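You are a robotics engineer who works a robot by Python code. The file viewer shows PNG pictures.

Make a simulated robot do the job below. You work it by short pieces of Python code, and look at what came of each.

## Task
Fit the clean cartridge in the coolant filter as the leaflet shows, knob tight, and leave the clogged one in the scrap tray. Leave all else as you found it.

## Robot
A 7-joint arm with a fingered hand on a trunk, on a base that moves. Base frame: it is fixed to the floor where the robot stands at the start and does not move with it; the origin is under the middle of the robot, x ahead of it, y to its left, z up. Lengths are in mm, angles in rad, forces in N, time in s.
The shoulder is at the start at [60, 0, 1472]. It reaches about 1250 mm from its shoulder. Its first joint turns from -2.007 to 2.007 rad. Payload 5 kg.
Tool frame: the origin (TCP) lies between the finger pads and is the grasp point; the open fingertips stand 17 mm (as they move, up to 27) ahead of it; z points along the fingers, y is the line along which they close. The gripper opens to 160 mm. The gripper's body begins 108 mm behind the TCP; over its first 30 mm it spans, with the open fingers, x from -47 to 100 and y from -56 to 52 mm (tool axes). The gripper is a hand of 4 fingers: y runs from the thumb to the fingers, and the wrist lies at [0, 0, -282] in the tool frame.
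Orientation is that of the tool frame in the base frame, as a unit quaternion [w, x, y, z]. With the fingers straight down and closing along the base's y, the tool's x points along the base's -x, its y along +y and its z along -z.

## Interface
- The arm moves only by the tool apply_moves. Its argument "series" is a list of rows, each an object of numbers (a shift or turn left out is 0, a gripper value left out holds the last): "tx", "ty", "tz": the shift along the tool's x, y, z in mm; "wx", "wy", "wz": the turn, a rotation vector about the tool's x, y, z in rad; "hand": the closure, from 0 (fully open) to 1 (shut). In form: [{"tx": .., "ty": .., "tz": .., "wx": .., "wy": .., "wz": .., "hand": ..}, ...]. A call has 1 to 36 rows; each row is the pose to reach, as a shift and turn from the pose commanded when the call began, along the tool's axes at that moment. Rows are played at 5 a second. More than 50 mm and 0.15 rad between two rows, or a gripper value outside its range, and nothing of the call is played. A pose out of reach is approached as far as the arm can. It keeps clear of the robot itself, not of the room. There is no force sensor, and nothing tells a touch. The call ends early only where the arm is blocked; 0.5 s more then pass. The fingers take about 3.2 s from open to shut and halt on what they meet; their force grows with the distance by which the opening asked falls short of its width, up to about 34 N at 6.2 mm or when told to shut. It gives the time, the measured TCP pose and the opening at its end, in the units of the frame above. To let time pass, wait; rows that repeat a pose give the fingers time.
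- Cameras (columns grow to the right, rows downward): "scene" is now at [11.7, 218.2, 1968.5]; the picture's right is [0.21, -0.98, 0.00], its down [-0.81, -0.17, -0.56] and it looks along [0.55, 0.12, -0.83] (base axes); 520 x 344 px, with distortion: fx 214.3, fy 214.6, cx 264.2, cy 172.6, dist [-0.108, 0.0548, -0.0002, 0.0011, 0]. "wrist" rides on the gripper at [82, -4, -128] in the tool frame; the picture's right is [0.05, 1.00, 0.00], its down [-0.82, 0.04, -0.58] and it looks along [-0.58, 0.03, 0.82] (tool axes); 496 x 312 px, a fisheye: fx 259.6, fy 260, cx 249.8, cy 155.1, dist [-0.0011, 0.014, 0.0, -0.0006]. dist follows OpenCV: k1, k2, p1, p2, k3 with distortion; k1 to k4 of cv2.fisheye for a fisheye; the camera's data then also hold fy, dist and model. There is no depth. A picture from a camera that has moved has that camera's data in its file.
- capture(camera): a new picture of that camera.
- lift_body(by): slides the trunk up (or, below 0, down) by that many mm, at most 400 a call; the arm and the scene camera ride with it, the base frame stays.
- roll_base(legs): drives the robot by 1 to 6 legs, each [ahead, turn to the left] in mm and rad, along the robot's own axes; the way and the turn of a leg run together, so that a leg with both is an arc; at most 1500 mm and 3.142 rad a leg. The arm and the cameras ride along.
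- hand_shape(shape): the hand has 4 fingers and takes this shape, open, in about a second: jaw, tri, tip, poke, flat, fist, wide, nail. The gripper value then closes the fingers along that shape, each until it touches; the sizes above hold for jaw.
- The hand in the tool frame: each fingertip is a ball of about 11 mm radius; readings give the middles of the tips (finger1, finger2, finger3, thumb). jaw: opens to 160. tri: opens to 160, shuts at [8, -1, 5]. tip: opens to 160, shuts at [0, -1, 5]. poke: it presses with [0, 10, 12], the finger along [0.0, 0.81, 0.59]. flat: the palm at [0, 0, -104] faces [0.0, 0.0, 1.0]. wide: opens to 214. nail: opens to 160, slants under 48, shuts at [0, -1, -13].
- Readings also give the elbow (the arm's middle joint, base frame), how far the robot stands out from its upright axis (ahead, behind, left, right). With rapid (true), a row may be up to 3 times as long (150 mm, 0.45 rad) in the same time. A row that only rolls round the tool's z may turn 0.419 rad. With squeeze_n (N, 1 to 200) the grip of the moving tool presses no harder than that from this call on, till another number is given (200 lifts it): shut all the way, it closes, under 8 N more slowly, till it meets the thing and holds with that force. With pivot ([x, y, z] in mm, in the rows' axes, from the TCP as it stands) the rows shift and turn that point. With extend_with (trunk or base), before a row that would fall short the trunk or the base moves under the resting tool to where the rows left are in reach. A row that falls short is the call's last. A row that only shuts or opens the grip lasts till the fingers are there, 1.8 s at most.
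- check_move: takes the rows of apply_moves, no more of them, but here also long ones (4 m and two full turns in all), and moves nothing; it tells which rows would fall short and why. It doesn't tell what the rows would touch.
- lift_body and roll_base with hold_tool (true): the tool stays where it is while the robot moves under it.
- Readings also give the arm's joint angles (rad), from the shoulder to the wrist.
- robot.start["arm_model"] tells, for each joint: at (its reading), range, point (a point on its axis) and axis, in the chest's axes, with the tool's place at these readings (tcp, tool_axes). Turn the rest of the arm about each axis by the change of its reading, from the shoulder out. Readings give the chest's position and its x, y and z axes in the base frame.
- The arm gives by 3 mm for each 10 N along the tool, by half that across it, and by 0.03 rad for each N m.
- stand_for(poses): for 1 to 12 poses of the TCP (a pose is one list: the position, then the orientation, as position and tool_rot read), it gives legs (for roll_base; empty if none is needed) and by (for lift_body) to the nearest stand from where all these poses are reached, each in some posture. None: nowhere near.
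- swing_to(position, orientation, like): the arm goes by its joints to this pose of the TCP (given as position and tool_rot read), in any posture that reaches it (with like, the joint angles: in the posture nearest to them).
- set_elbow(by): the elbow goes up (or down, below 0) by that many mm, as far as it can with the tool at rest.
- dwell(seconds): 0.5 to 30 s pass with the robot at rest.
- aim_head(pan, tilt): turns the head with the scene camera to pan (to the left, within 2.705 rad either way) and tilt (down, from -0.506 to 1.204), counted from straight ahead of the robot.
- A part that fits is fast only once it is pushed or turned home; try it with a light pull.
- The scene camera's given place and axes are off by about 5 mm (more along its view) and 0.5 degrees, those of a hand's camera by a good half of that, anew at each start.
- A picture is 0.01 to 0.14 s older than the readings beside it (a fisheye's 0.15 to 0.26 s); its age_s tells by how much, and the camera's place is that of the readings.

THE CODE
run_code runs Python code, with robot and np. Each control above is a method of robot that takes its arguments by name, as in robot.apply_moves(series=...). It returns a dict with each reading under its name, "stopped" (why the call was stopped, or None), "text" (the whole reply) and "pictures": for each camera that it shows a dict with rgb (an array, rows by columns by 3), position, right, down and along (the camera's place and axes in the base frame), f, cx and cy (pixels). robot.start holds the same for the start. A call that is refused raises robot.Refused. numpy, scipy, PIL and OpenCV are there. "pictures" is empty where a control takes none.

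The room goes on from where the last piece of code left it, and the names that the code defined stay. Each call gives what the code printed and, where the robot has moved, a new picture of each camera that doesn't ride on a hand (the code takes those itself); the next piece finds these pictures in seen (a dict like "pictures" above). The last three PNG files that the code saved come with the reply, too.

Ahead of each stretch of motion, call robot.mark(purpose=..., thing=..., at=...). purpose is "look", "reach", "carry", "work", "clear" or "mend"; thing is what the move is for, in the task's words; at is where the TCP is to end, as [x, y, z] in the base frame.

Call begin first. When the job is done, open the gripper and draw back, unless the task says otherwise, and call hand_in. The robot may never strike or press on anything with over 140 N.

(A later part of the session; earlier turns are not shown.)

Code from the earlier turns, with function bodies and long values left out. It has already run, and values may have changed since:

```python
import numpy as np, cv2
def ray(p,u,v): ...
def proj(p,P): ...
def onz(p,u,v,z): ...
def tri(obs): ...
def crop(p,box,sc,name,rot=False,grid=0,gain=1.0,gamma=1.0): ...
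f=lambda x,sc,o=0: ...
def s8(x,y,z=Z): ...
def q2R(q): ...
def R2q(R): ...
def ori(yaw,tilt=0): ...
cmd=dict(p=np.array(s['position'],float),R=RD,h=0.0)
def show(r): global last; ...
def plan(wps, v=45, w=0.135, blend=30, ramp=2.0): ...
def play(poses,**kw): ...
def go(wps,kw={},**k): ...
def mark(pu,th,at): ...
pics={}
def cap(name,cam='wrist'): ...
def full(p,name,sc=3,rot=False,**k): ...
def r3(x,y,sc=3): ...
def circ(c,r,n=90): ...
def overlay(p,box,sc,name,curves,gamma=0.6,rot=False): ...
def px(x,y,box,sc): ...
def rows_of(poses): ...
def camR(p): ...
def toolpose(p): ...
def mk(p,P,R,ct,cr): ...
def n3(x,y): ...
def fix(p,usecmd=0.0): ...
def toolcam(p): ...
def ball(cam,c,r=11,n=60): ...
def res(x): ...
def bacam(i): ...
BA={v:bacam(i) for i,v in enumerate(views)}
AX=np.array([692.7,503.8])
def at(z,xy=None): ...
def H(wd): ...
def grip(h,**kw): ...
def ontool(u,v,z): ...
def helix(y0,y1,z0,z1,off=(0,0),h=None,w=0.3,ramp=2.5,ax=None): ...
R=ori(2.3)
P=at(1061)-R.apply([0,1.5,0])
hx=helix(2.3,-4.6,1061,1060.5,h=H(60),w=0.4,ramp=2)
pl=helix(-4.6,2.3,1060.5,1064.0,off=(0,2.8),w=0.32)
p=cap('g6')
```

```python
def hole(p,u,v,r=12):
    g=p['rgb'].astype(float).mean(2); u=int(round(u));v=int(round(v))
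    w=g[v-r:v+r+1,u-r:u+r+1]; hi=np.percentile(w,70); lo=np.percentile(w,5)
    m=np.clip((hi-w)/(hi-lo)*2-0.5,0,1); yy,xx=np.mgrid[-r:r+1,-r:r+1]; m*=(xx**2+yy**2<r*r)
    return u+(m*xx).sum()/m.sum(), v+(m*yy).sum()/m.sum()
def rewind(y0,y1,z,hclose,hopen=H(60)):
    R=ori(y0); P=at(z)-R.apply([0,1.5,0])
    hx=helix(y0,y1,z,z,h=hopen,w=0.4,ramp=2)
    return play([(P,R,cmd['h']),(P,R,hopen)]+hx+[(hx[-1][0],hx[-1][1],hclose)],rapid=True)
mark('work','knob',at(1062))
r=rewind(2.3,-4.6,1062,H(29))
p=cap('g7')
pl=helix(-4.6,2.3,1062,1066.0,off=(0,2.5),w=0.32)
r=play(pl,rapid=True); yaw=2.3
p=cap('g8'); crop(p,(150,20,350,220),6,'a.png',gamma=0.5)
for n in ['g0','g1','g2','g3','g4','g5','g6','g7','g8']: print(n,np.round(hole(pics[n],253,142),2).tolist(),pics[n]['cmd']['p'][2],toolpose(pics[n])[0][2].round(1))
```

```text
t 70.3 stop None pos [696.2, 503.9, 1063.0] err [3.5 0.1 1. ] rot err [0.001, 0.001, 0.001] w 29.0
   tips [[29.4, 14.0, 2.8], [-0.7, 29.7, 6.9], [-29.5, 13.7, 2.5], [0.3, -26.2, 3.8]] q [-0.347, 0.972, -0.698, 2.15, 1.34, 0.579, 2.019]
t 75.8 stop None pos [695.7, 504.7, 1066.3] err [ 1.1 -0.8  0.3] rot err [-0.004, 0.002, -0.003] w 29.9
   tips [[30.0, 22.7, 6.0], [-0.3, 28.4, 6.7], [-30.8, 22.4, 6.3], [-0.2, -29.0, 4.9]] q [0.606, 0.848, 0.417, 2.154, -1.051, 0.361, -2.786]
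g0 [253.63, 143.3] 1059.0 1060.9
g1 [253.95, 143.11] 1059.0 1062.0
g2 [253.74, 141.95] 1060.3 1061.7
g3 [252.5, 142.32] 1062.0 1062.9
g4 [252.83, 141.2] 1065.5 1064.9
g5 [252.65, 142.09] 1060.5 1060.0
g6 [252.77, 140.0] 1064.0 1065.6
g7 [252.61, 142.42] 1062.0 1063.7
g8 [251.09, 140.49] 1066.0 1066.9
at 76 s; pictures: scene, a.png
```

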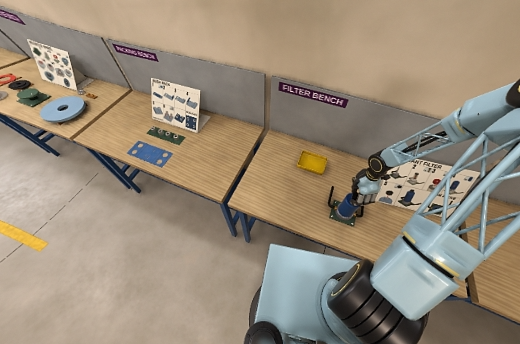

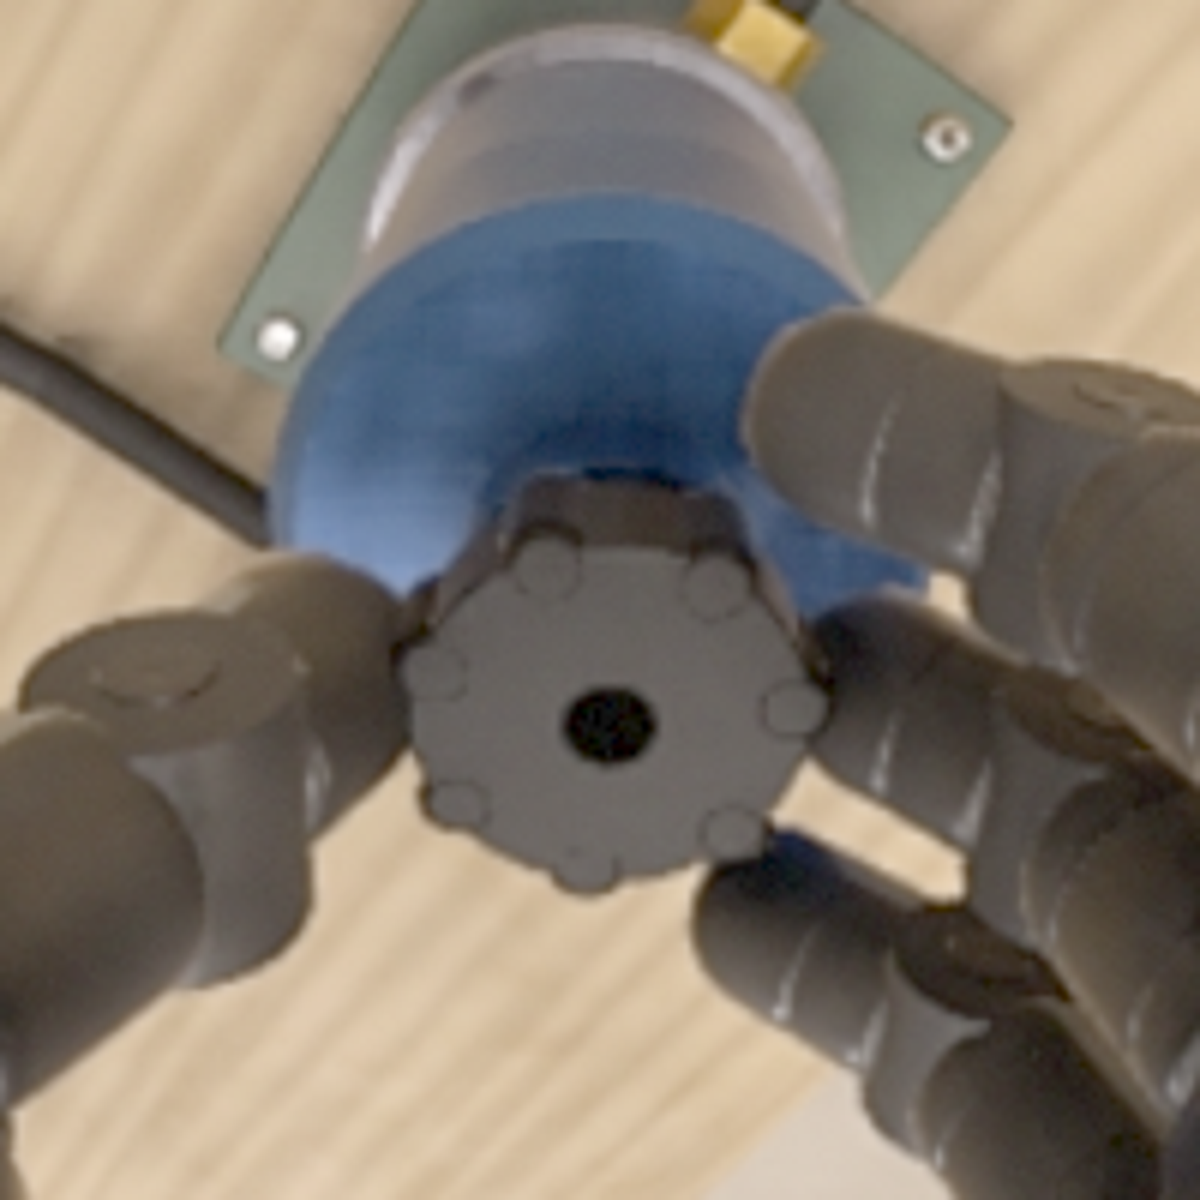

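```python
mark('work','knob',cmd['p']+[0,0,3])
r=play([(cmd['p']+[0,0,1.5],cmd['R'],cmd['h']),(cmd['p']+[0,0,3.0],cmd['R'],cmd['h'])])
p=cap('g9'); crop(p,(150,20,350,220),6,'a.png',gamma=0.5)
for n in ['g8','g9']: print(n,np.round(hole(pics[n],253,142),2).tolist(),pics[n]['cmd']['p'][2],toolpose(pics[n])[0][2].round(1))
```

```text
t 76.7 stop None pos [694.9, 504.7, 1068.5] err [ 0.3 -0.8 -0.5] rot err [-0.004, 0.002, -0.003] w 29.6
   tips [[30.0, 22.7, 6.0], [-0.6, 30.5, 7.2], [-30.6, 22.2, 7.1], [-0.4, -29.1, 3.6]] q [0.628, 0.852, 0.443, 2.154, -1.077, 0.38, -2.766]
g8 [251.09, 140.49] 1066.0 1066.9
g9 [251.2, 139.16] 1069.0 1068.5
at 77 s; pictures: scene, a.png
```

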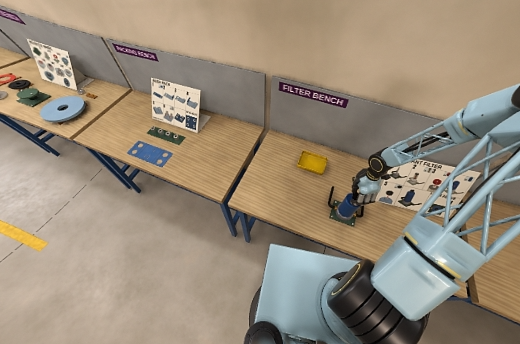

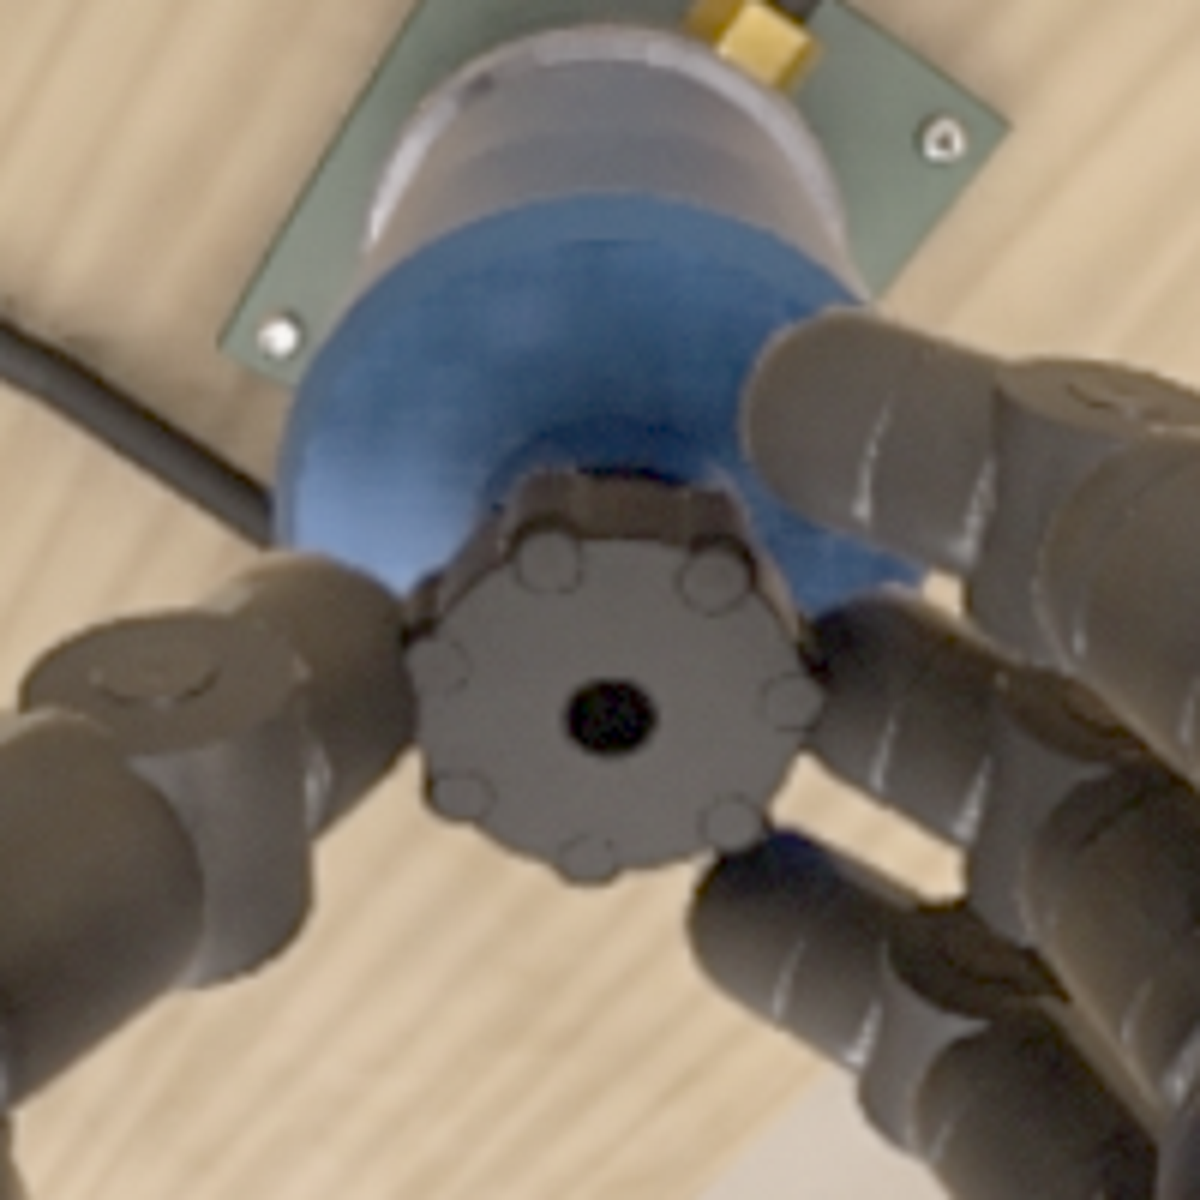

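```python
mark('work','knob',at(1063.3))
r=rewind(2.3,-4.6,1063.3,H(29))
p=cap('g10')
pl=helix(-4.6,2.3,1063.3,1068.5,off=(0,2.5),w=0.32)
r=play(pl,rapid=True); yaw=2.3
p=cap('g11'); crop(p,(150,20,350,220),6,'a.png',gamma=0.5)
for n in ['g10','g11']: print(n,np.round(hole(pics[n],253,142),2).tolist(),pics[n]['cmd']['p'][2],toolpose(pics[n])[0][2].round(1))
```

```text
t 83.7 stop None pos [697.4, 505.0, 1063.7] err [4.7 1.2 0.4] rot err [-0.002, 0.004, 0.001] w 29.5
   tips [[30.2, 14.8, 1.7], [-0.5, 31.3, 6.1], [-30.1, 12.9, 1.8], [-0.4, -25.2, 3.5]] q [-0.333, 0.963, -0.682, 2.147, 1.312, 0.567, 2.04]
t 89.2 stop None pos [695.5, 506.0, 1068.7] err [0.9 0.5 0.2] rot err [0.001, -0.003, 0.001] w 29.5
   tips [[29.6, 25.3, 5.7], [0.6, 30.7, 7.1], [-29.5, 24.2, 5.6], [0.1, -28.0, 4.6]] q [0.628, 0.852, 0.442, 2.155, -1.084, 0.374, -2.761]
g10 [254.78, 142.53] 1063.3 1064.8
g11 [252.07, 141.1] 1068.5 1069.0
at 89 s; pictures: scene, a.png
```

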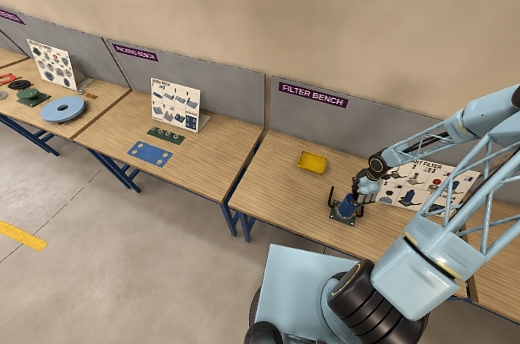

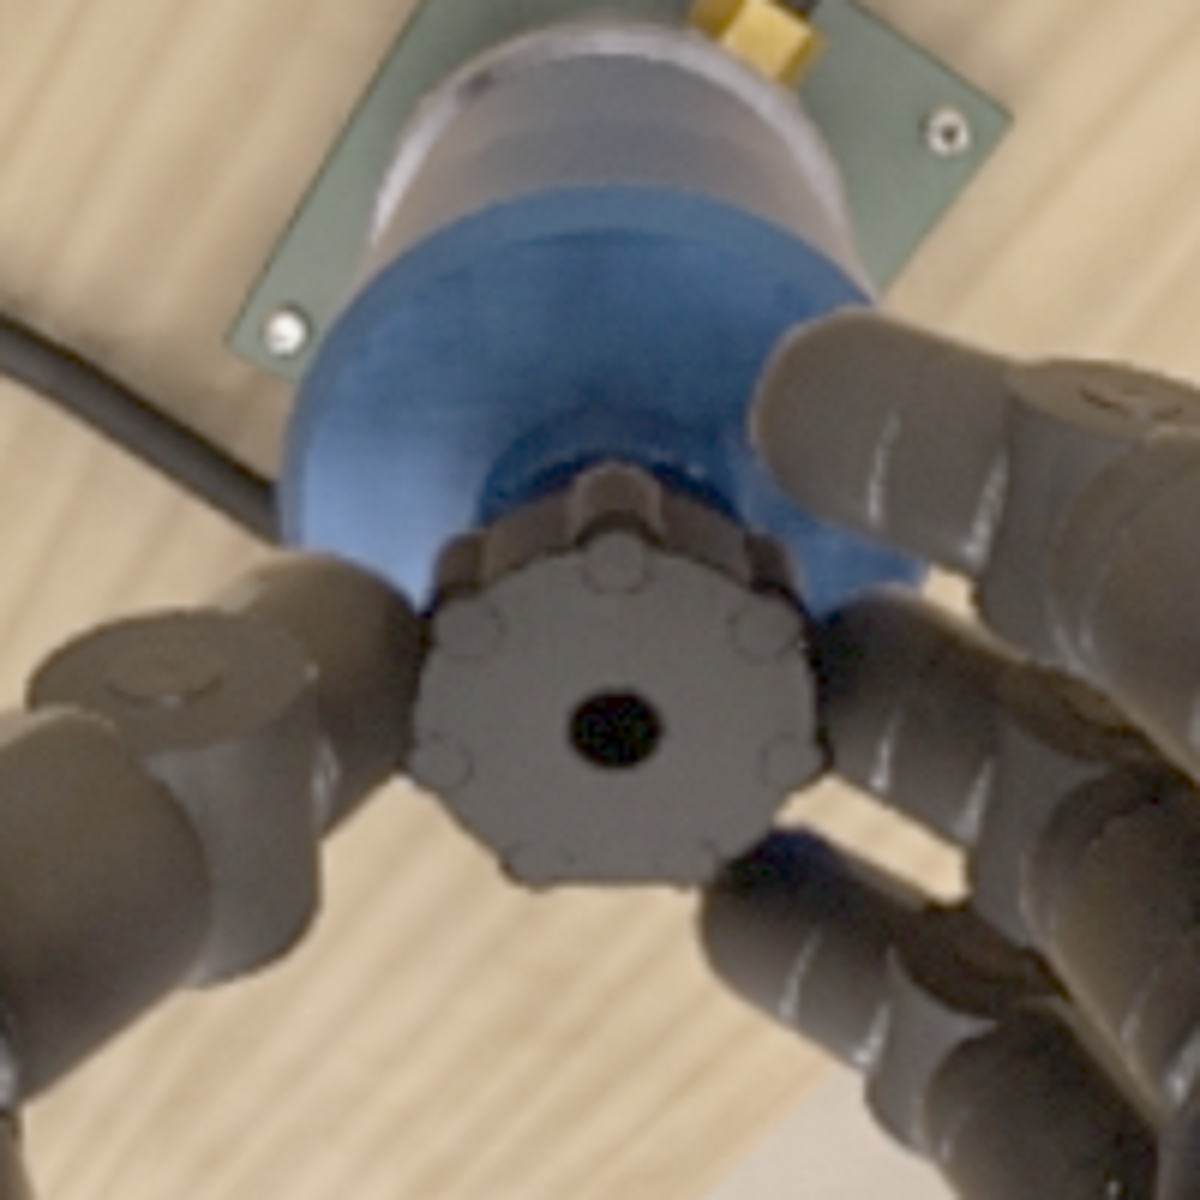

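```python
mark('carry','knob',cmd['p']+[0,0,4])
r=play([(cmd['p']+[0,0,2],cmd['R'],cmd['h']),(cmd['p']+[0,0,4.0],cmd['R'],cmd['h'])])
p=cap('g12'); crop(p,(150,20,350,220),6,'a.png',gamma=0.5)
for n in ['g11','g12']: print(n,np.round(hole(pics[n],253,142),2).tolist(),pics[n]['cmd']['p'][2],toolpose(pics[n])[0][2].round(1))
```

```text
t 90.1 stop None pos [695.9, 505.6, 1073.4] err [1.3 0.1 0.9] rot err [0.0, -0.004, -0.003] w 28.2
   tips [[30.6, 21.7, 4.7], [0.0, 31.2, 7.8], [-30.1, 21.4, 4.4], [-0.2, -26.8, 4.7]] q [0.635, 0.843, 0.45, 2.159, -1.075, 0.379, -2.766]
g11 [252.07, 141.1] 1068.5 1069.0
g12 [252.74, 141.65] 1072.5 1073.6
at 90 s; pictures: scene, a.png
```

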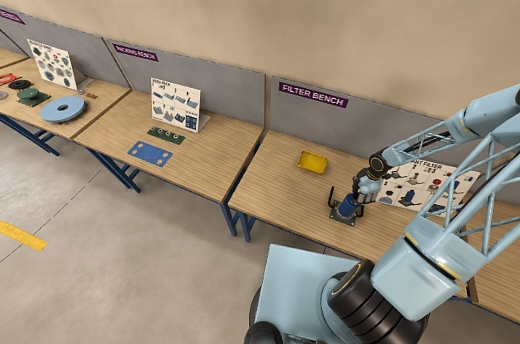

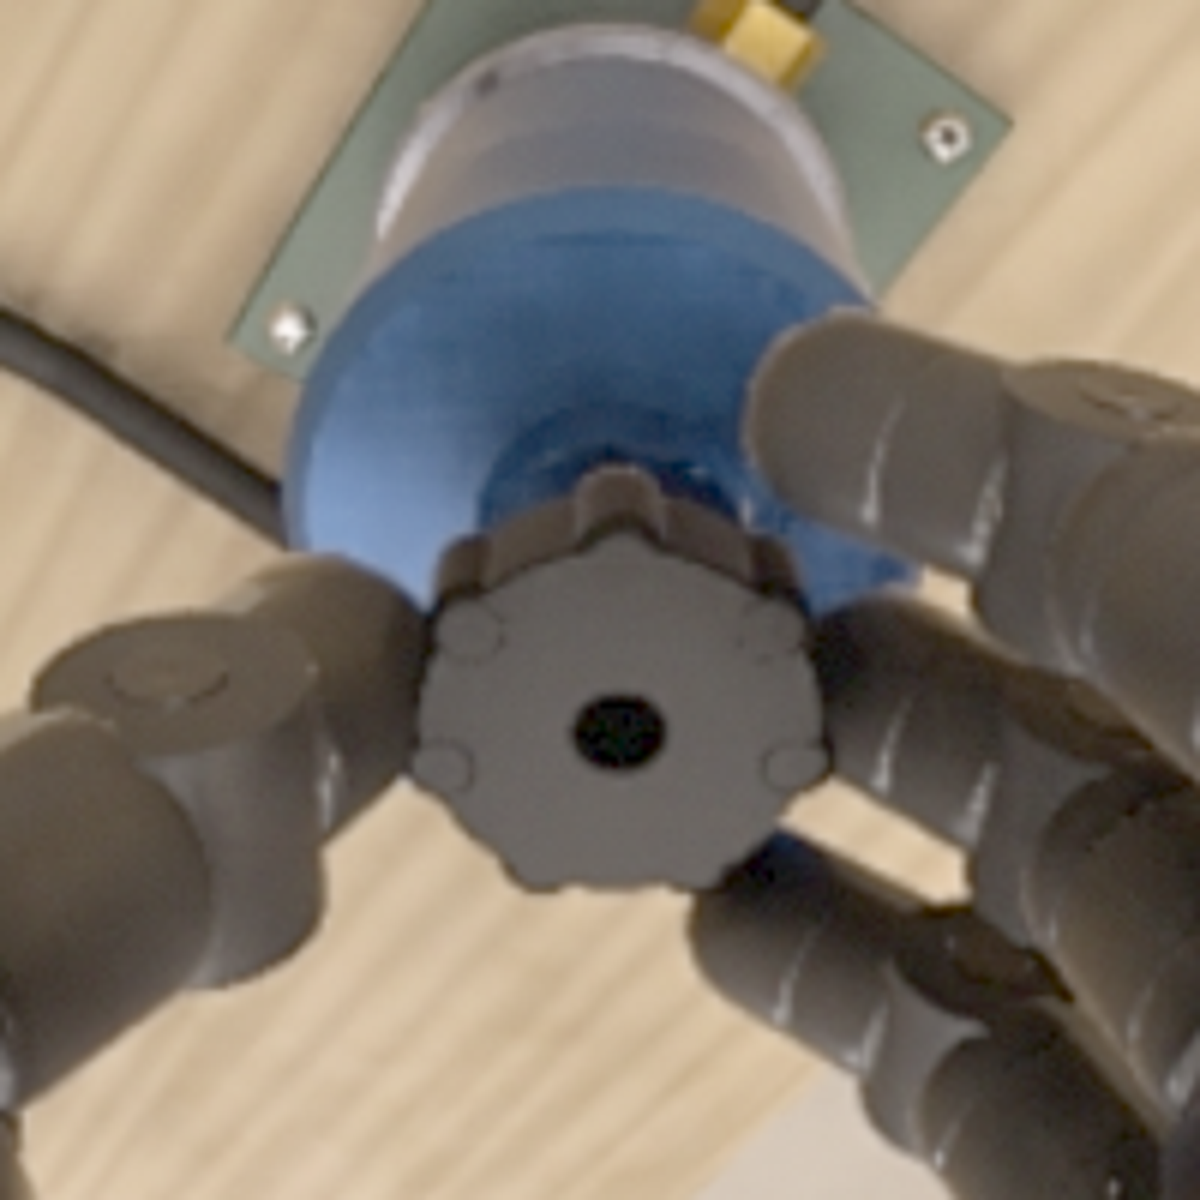

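```python
U=np.array([0.981,0.196]);V=np.array([-0.196,0.981])
def bench(u,v): return AX+u*U+v*V
KN=bench(-95,-190); print(KN)
mark('carry','knob',at(881,KN))
p0=cmd['p']
r=go([(p0+[0,0,35],ori(2.2),None,20),(at(1085,bench(-60,-125)),ori(1.5),None),(at(950,KN),ori(0.75),None),(at(890,KN),ori(0.6),None,25)],blend=45)
p=cap('s0'); full(p,'a.png',gamma=0.7)
```

```text
[636.7 298.8]
t 94.0 stop None pos [637.6, 298.1, 890.1] err [ 0.9 -0.7  0.1] rot err [-0.001, 0.004, -0.003] w 30.3
   tips [[29.9, 23.5, 4.9], [0.2, 28.5, 6.9], [-29.8, 22.1, 6.0], [0.0, -27.1, 3.6]] q [0.606, 1.155, -0.068, 2.079, -0.576, -0.108, -1.845]
at 94 s; pictures: scene, a.png
```

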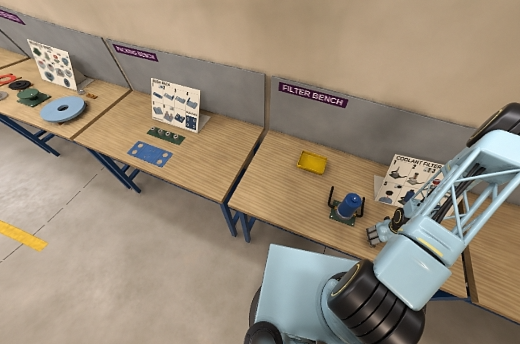

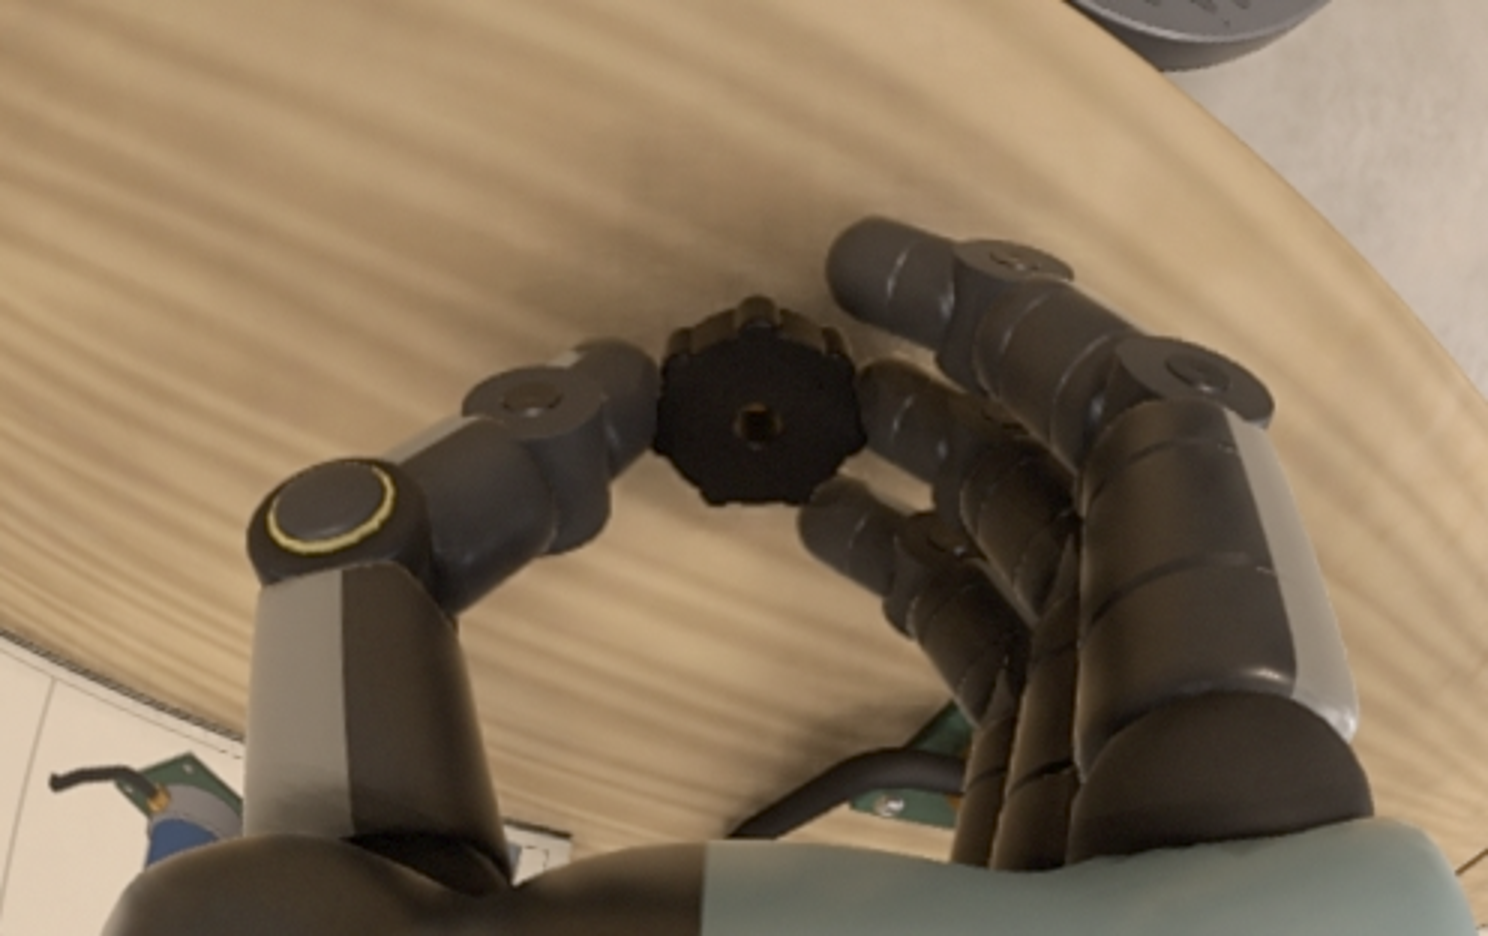

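```python
c=fix(pics['s0'],0.5)
crop(pics['s0'],(160,230,330,290),9,'a.png',gamma=0.6)
print(tri([(c,*n3(888,803)),(BA['k3'],*n3(616,54)),(BA['k2'],*px(893,204,(195,0),9))]))
print(tri([(c,*n3(570,834)),(BA['k1'],*r3(673,519)),(BA['leaf'],*r3(422,703))]))
print(tri([(c,*n3(851,806)),(BA['k3'],*n3(588,33)),(BA['k2'],*px(965,152,(195,0),9))]))
```

```text
(array([750.4, 455.7, 867.9]), [0.7, 1.4, 1.2])
(array([866.5, 378.4, 861.2]), [1.8, 1.7, 1.8])
(array([762.6, 447. , 866. ]), [0.4, 1.3, 1.1])
at 94 s; pictures: a.png
```

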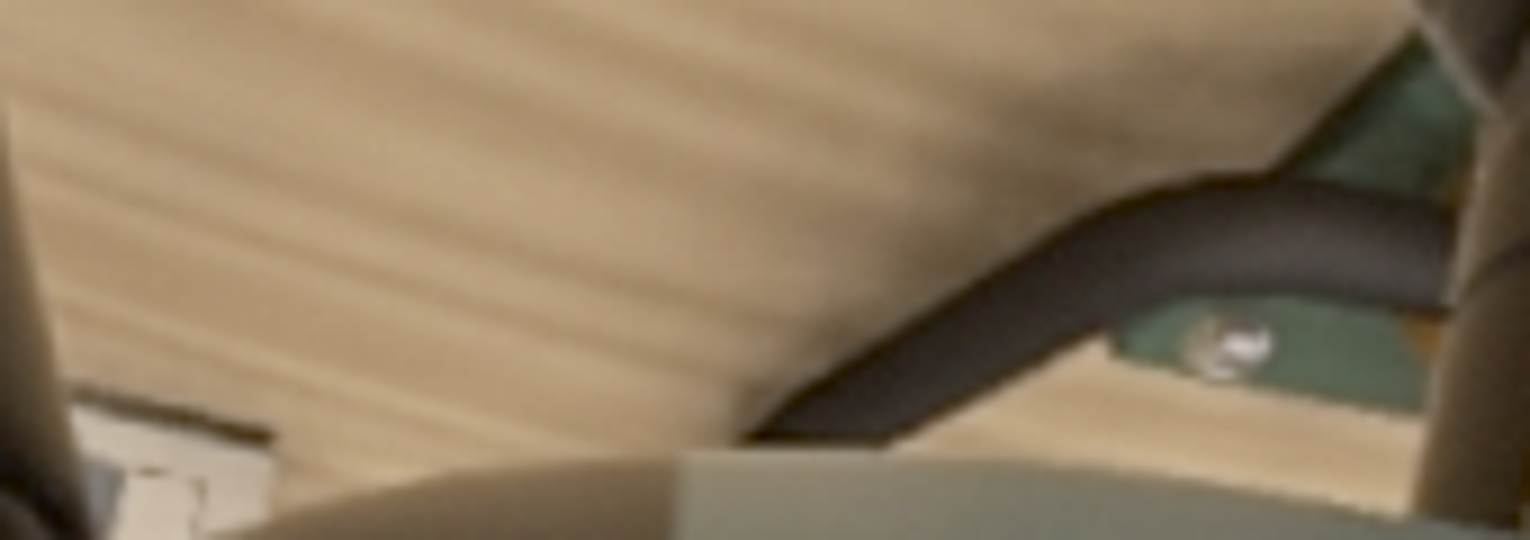

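```python
mark('carry','knob',at(877.5,KN))
r=go([(at(877.5,KN),None,None)],v=5,ramp=1)
p=cap('s1'); crop(p,(150,20,350,220),5,'a.png',gamma=0.5)
```

```text
t 95.3 stop None pos [636.9, 298.5, 877.7] err [ 0.2 -0.3  0.2] rot err [-0.001, 0.004, -0.001] w 29.8
   tips [[30.3, 24.8, 5.6], [0.2, 30.6, 7.0], [-30.5, 23.7, 6.2], [-0.9, -29.1, 4.7]] q [0.606, 1.18, -0.07, 2.063, -0.578, -0.115, -1.843]
at 95 s; pictures: scene, a.png
```

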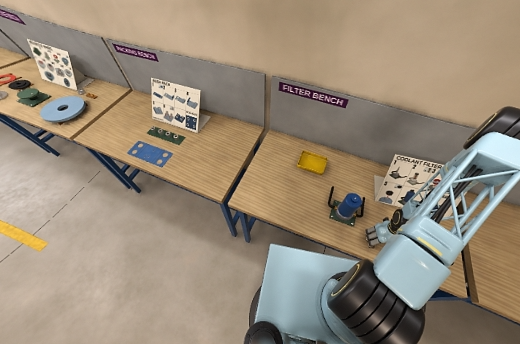

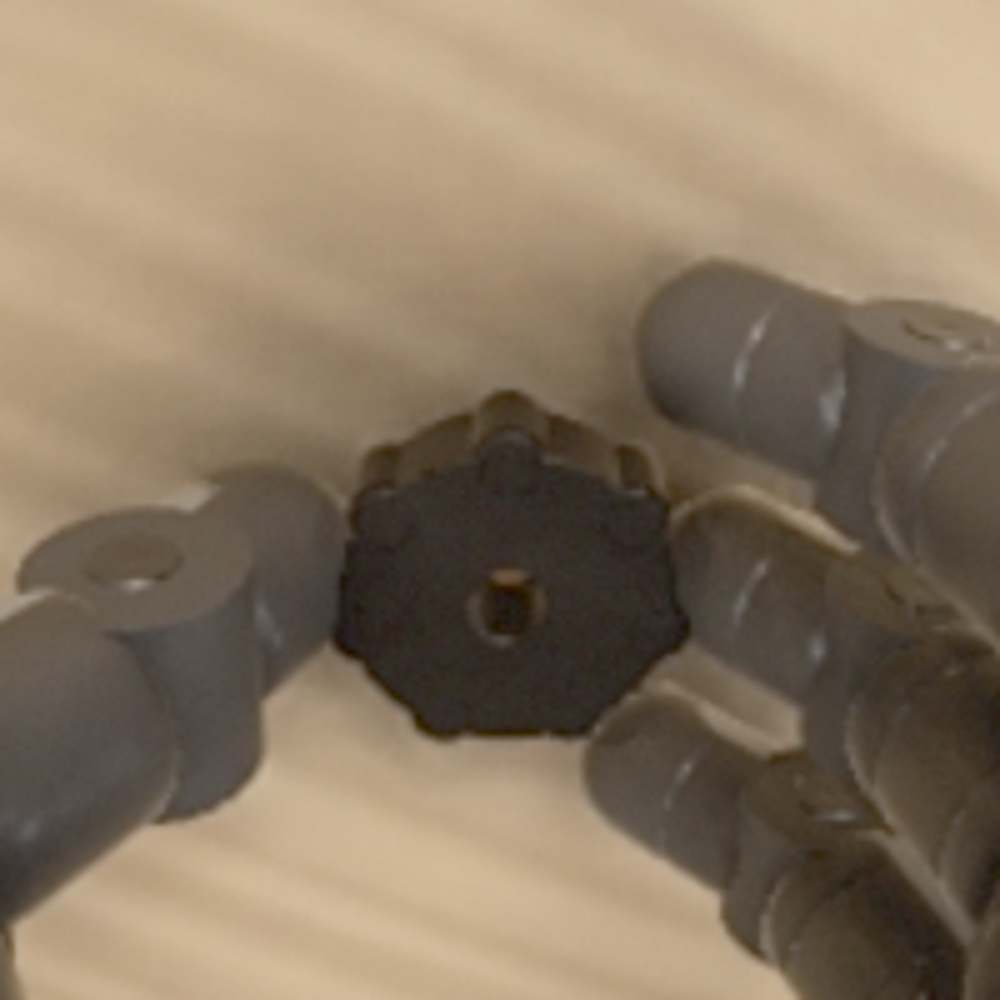

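```python
mark('clear','knob',at(875.5,KN))
P=at(875.5,KN)
r=play([(P,cmd['R'],cmd['h']),(P,cmd['R'],H(62))])
p=cap('s2'); crop(p,(150,20,350,220),5,'a.png',gamma=0.5)
u,v=hole(p,252,137);print(u,v)
```

```text
t 97.2 stop None pos [637.4, 297.7, 877.5] err [ 0.7 -1.1  2. ] rot err [0.003, 0.003, 0.001] w 69.4
   tips [[29.5, 40.4, 5.8], [0.4, 49.8, 5.7], [-29.8, 47.6, 6.0], [-0.1, -45.1, 4.3]] q [0.609, 1.183, -0.066, 2.058, -0.581, -0.113, -1.843]
252.0901444505394 142.47997805814592
at 97 s; pictures: scene, a.png
```

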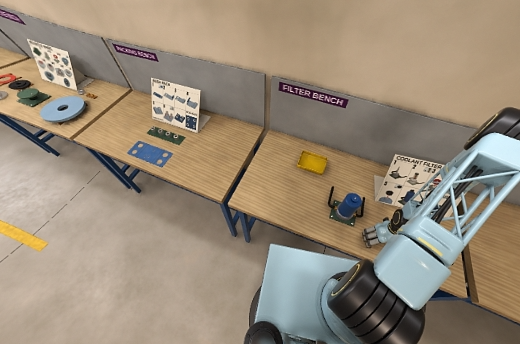

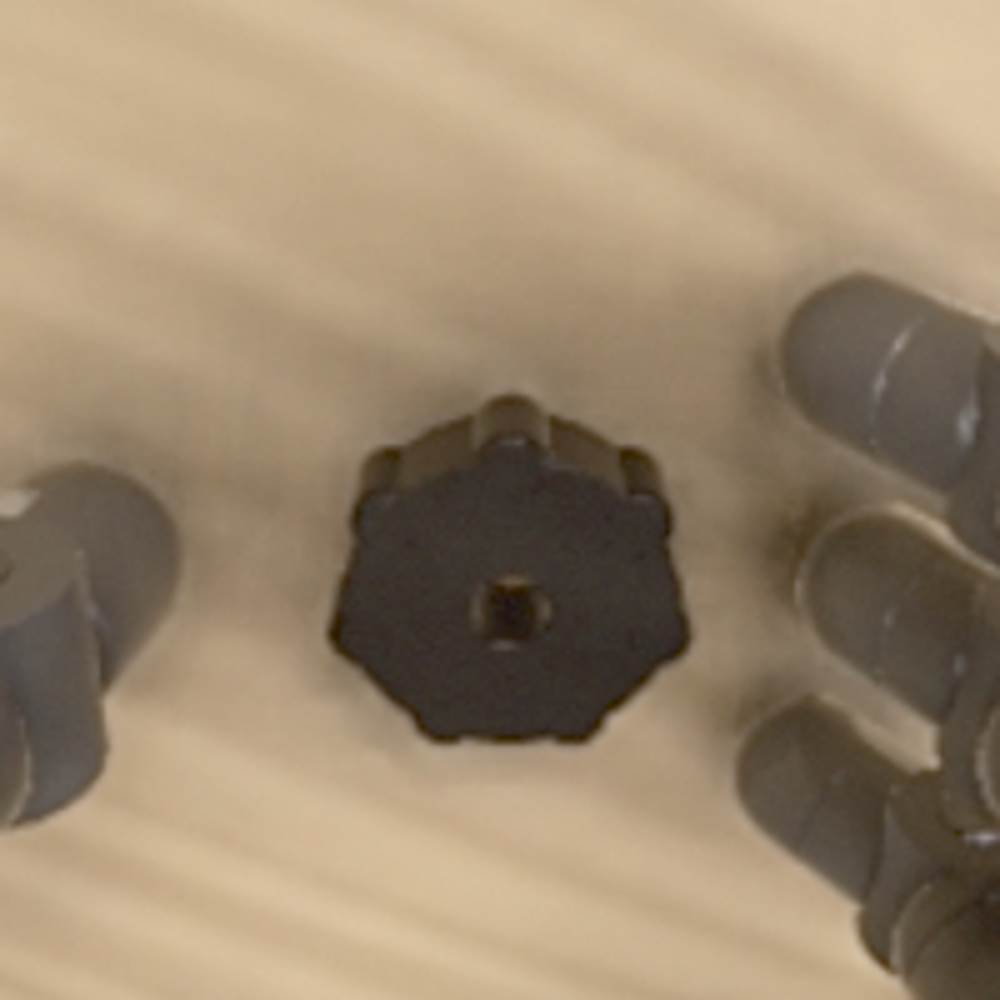

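```python
KN1=onz(fix(pics['s2'],0.0),u,v,879.5); print(KN1)
mark('reach','bowl',at(1000))
r=go([(at(915,KN),None,H(75),25),(at(1105,bench(-70,-140)),ori(0.45),H(115)),(at(1105,bench(-5,-10)),ori(0.3),H(120)),(at(1070),ori(0.3),H(120),25)],blend=45)
p=cap('b0'); full(p,'a.png',gamma=0.7)
cur=[circ(at(1024),41),circ(at(1029),38),circ(at(900),47),circ(at(1043),16),circ(at(1051),4)]
overlay(fix(p,0.5),(175,10,325,170),7,'b.png',cur,gamma=0.5)
```

```text
[636.8 301.  879.5]
t 100.3 stop None pos [693.3, 503.5, 1068.6] err [ 0.6 -0.3 -1.4] rot err [-0.004, 0.001, -0.003] w 118.5
   tips [[29.6, 70.3, 5.5], [0.3, 70.3, 6.9], [-29.6, 70.0, 5.9], [0.0, -72.7, 5.1]] q [0.309, 0.787, 0.072, 2.159, -0.267, 0.206, -1.484]
at 100 s; pictures: scene, a.png, b.png
```

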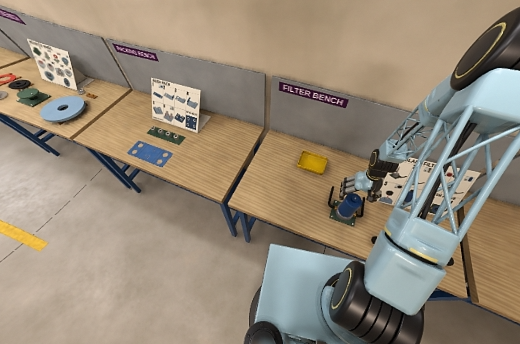

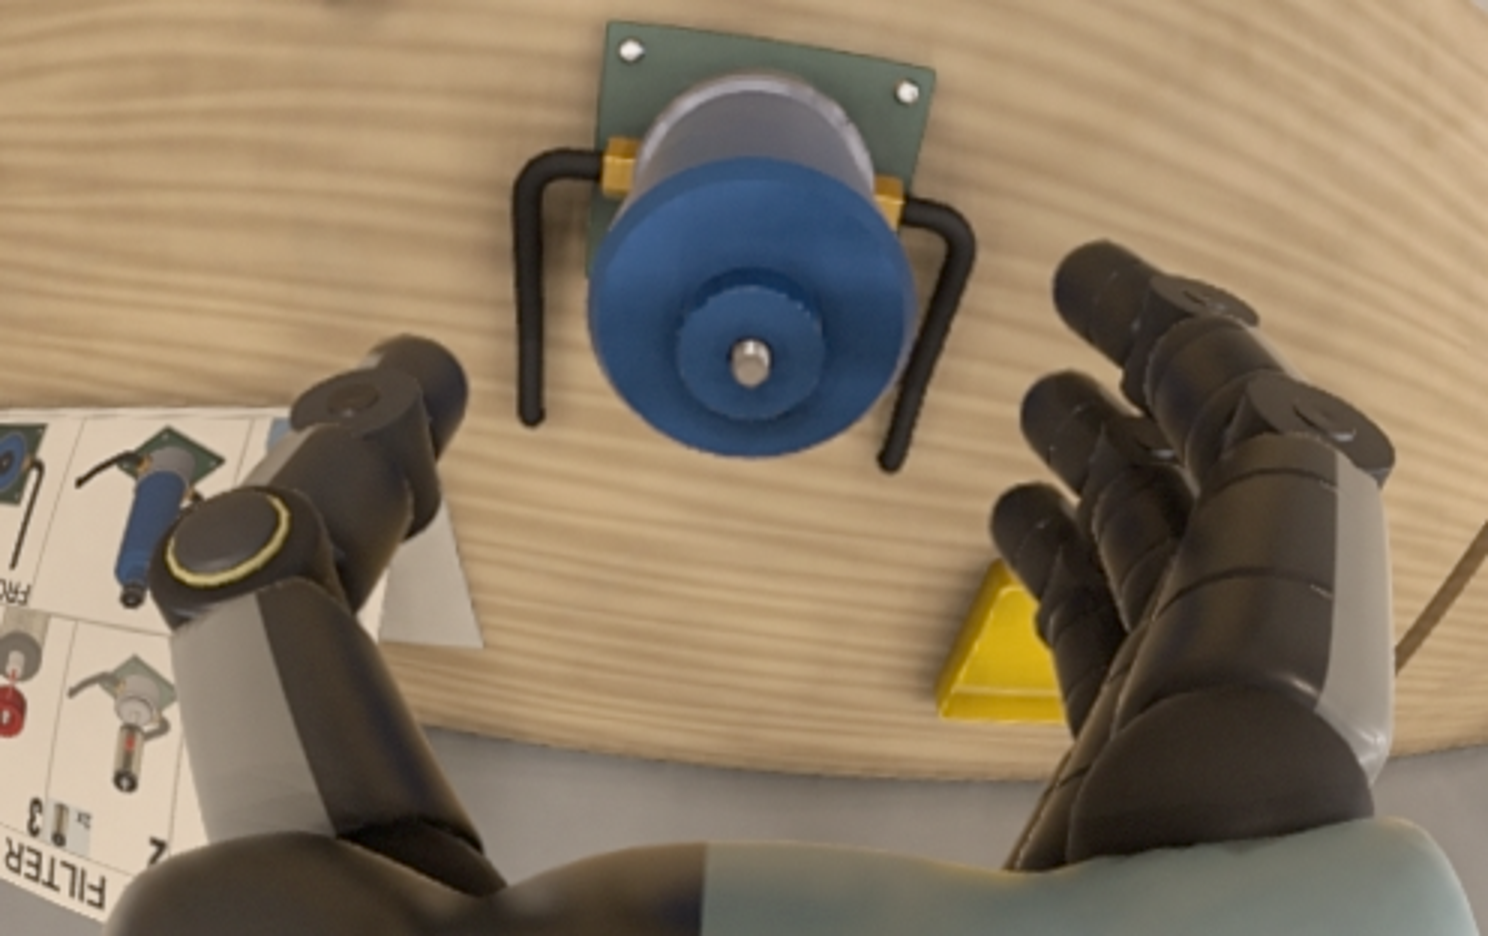

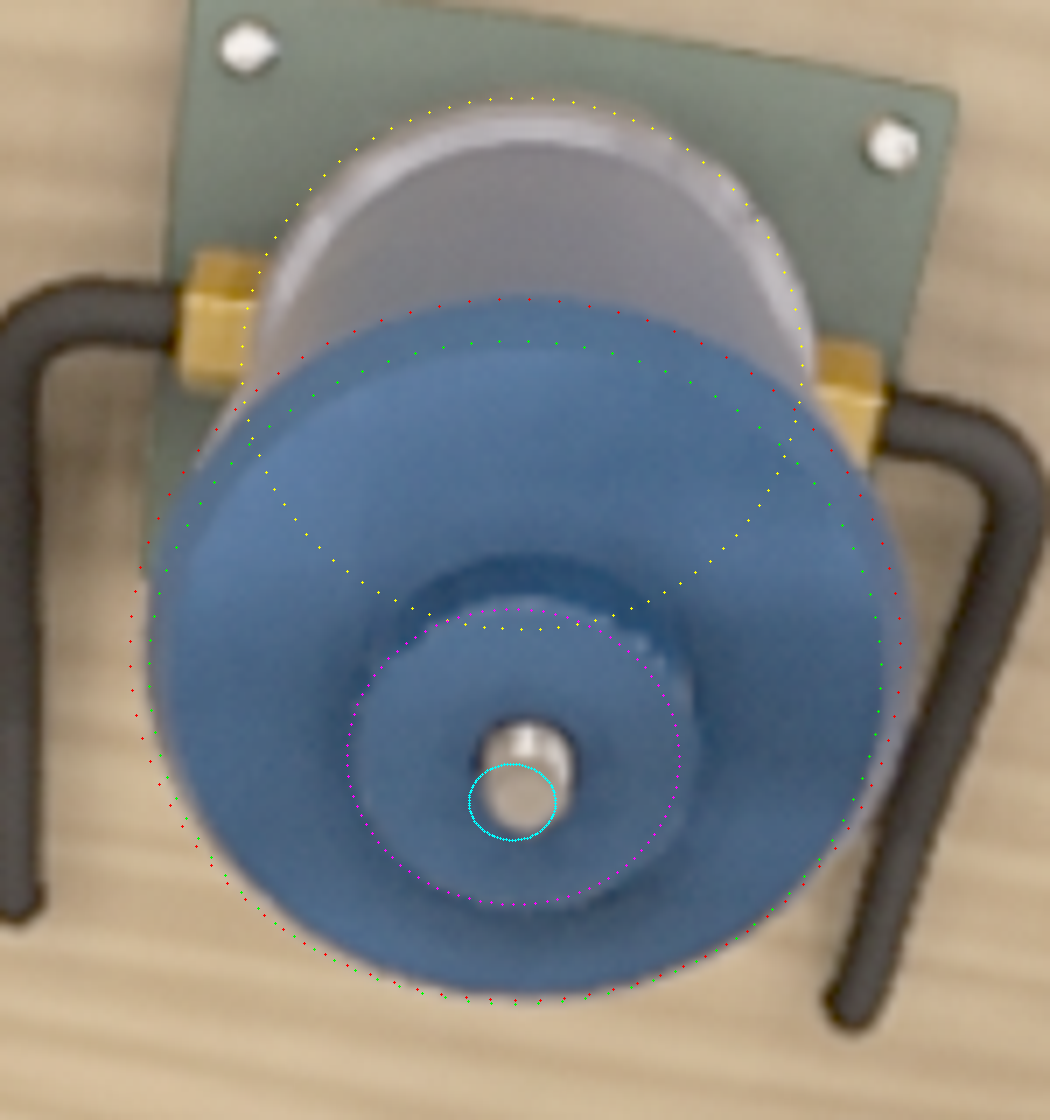

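```python
AX=np.array([692.6,504.2])
mark('reach','bowl',at(1000))
pl=plan([(at(1000),ori(0.3),H(102))],v=25)
r=play(pl+[(pl[-1][0],pl[-1][1],1.0)],squeeze_n=25)
p=cap('b1'); full(p,'a.png',gamma=0.7)
```

```text
t 103.5 stop None pos [692.0, 503.7, 999.4] err [-0.6 -0.5 -0.6] rot err [-0.004, -0.001, -0.001] w 75.2
   tips [[29.9, 38.3, 7.2], [-0.2, 50.9, 5.5], [-30.2, 41.0, 7.7], [0.1, -54.7, 3.8]] q [0.276, 0.932, 0.031, 2.11, -0.284, 0.103, -1.461]
at 103 s; pictures: scene, a.png
```

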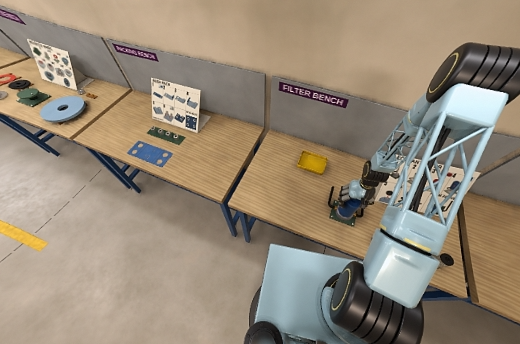

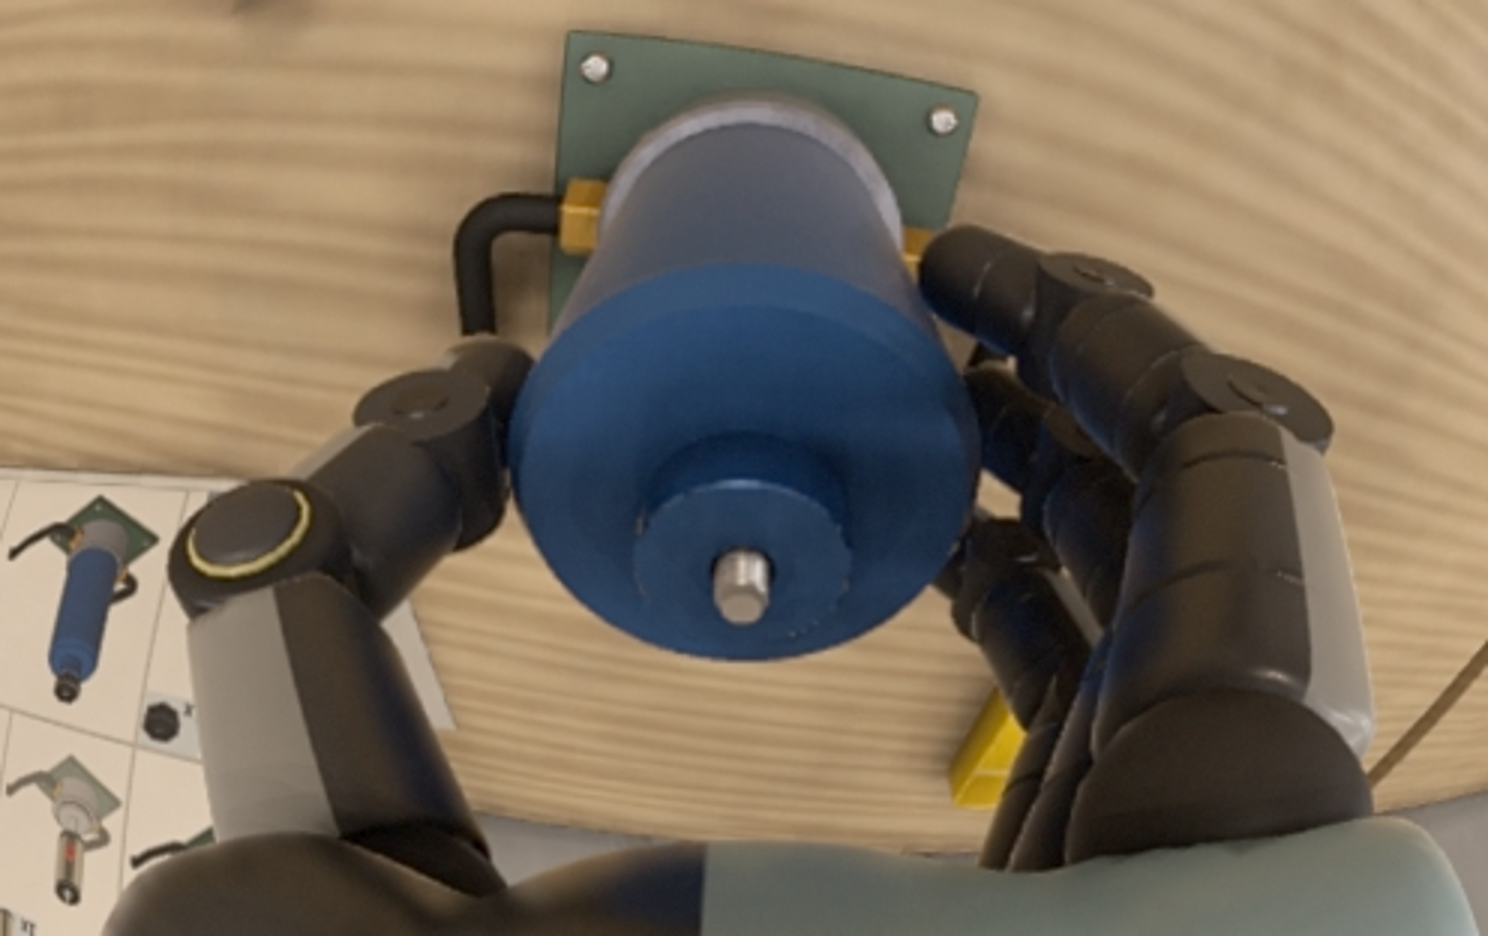

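```python
mark('carry','bowl',at(1175))
r=go([(at(1035),None,None)],v=8)
p=cap('b2'); full(p,'a.png',gamma=0.7)
```

```text
t 105.2 stop None pos [692.1, 504.3, 1037.6] err [-0.5  0.1  2.6] rot err [-0.004, -0.001, -0.001] w 69.9
   tips [[30.3, 39.8, 6.4], [0.1, 49.2, 5.8], [-30.4, 38.9, 6.5], [0.2, -51.1, 4.0]] q [0.293, 0.855, 0.054, 2.138, -0.288, 0.154, -1.461]
at 105 s; pictures: scene, a.png
```

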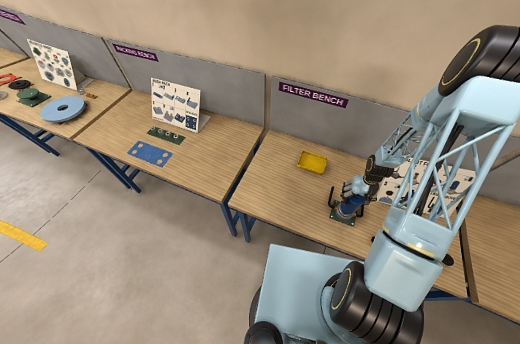

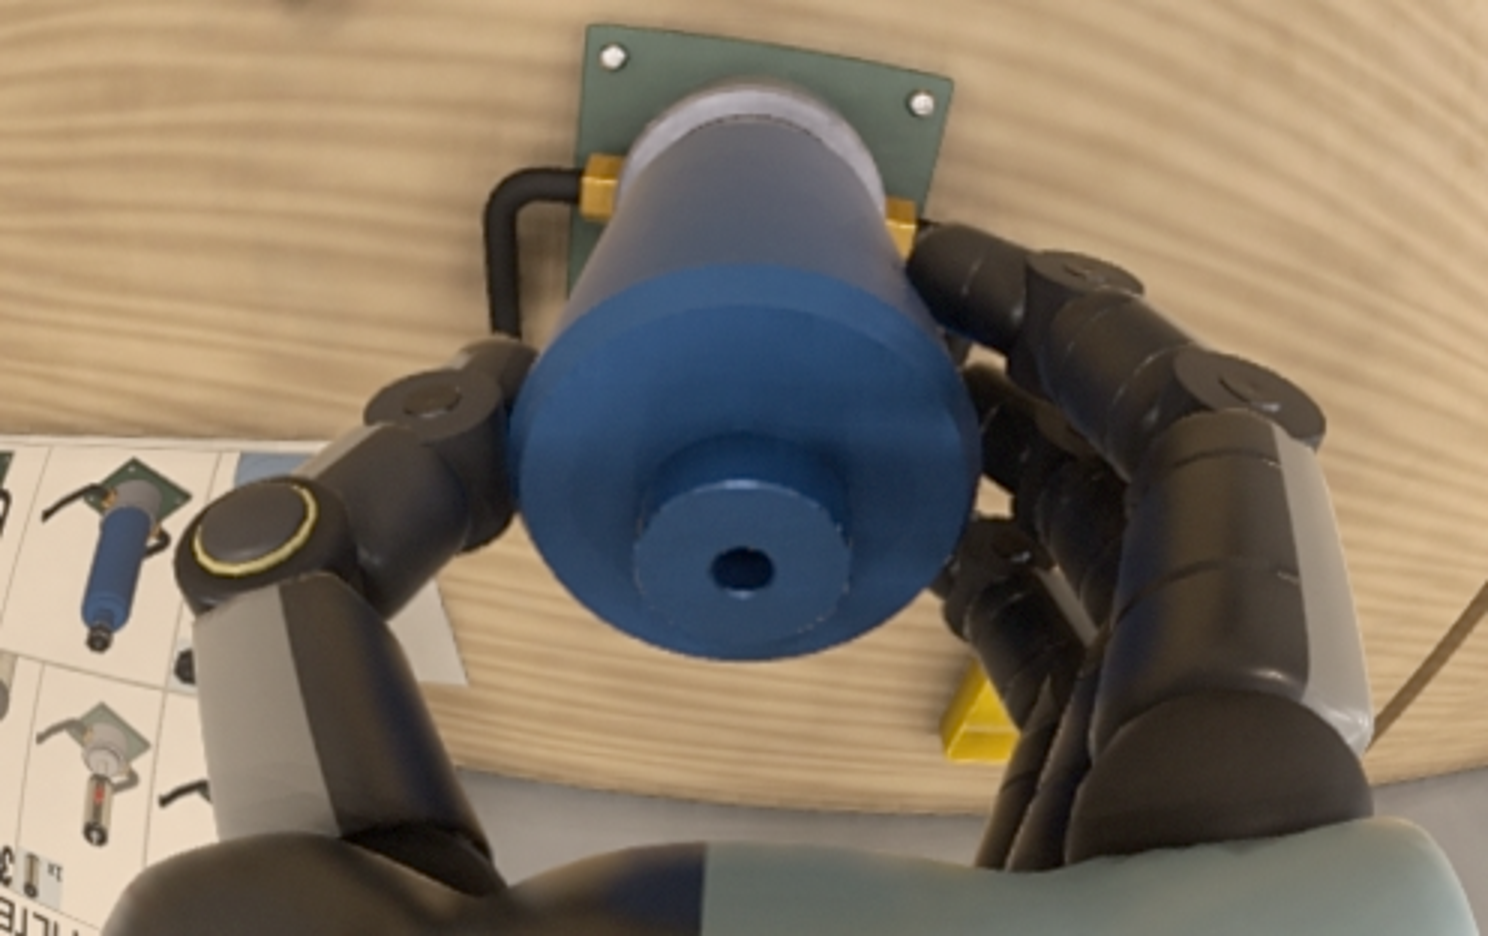

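```python
BW=bench(-55,215); print(BW)
mark('carry','bowl',at(961,BW))
r=go([(at(1195),None,None,28),(at(1195,bench(-25,100)),ori(0.4),None)],blend=22)
p=cap('b3'); full(p,'a.png',gamma=0.7)
```

```text
[596.5 704.3]
t 107.6 stop None pos [647.5, 595.6, 1195.3] err [-1.  -1.8  0.3] rot err [-0.002, 0.002, -0.008] w 69.9
   tips [[30.3, 39.8, 6.4], [0.1, 49.2, 5.8], [-30.4, 38.9, 6.5], [0.2, -51.1, 4.0]] q [0.209, 0.517, 0.188, 2.246, -0.244, 0.401, -1.4]
at 108 s; pictures: scene, a.png
```

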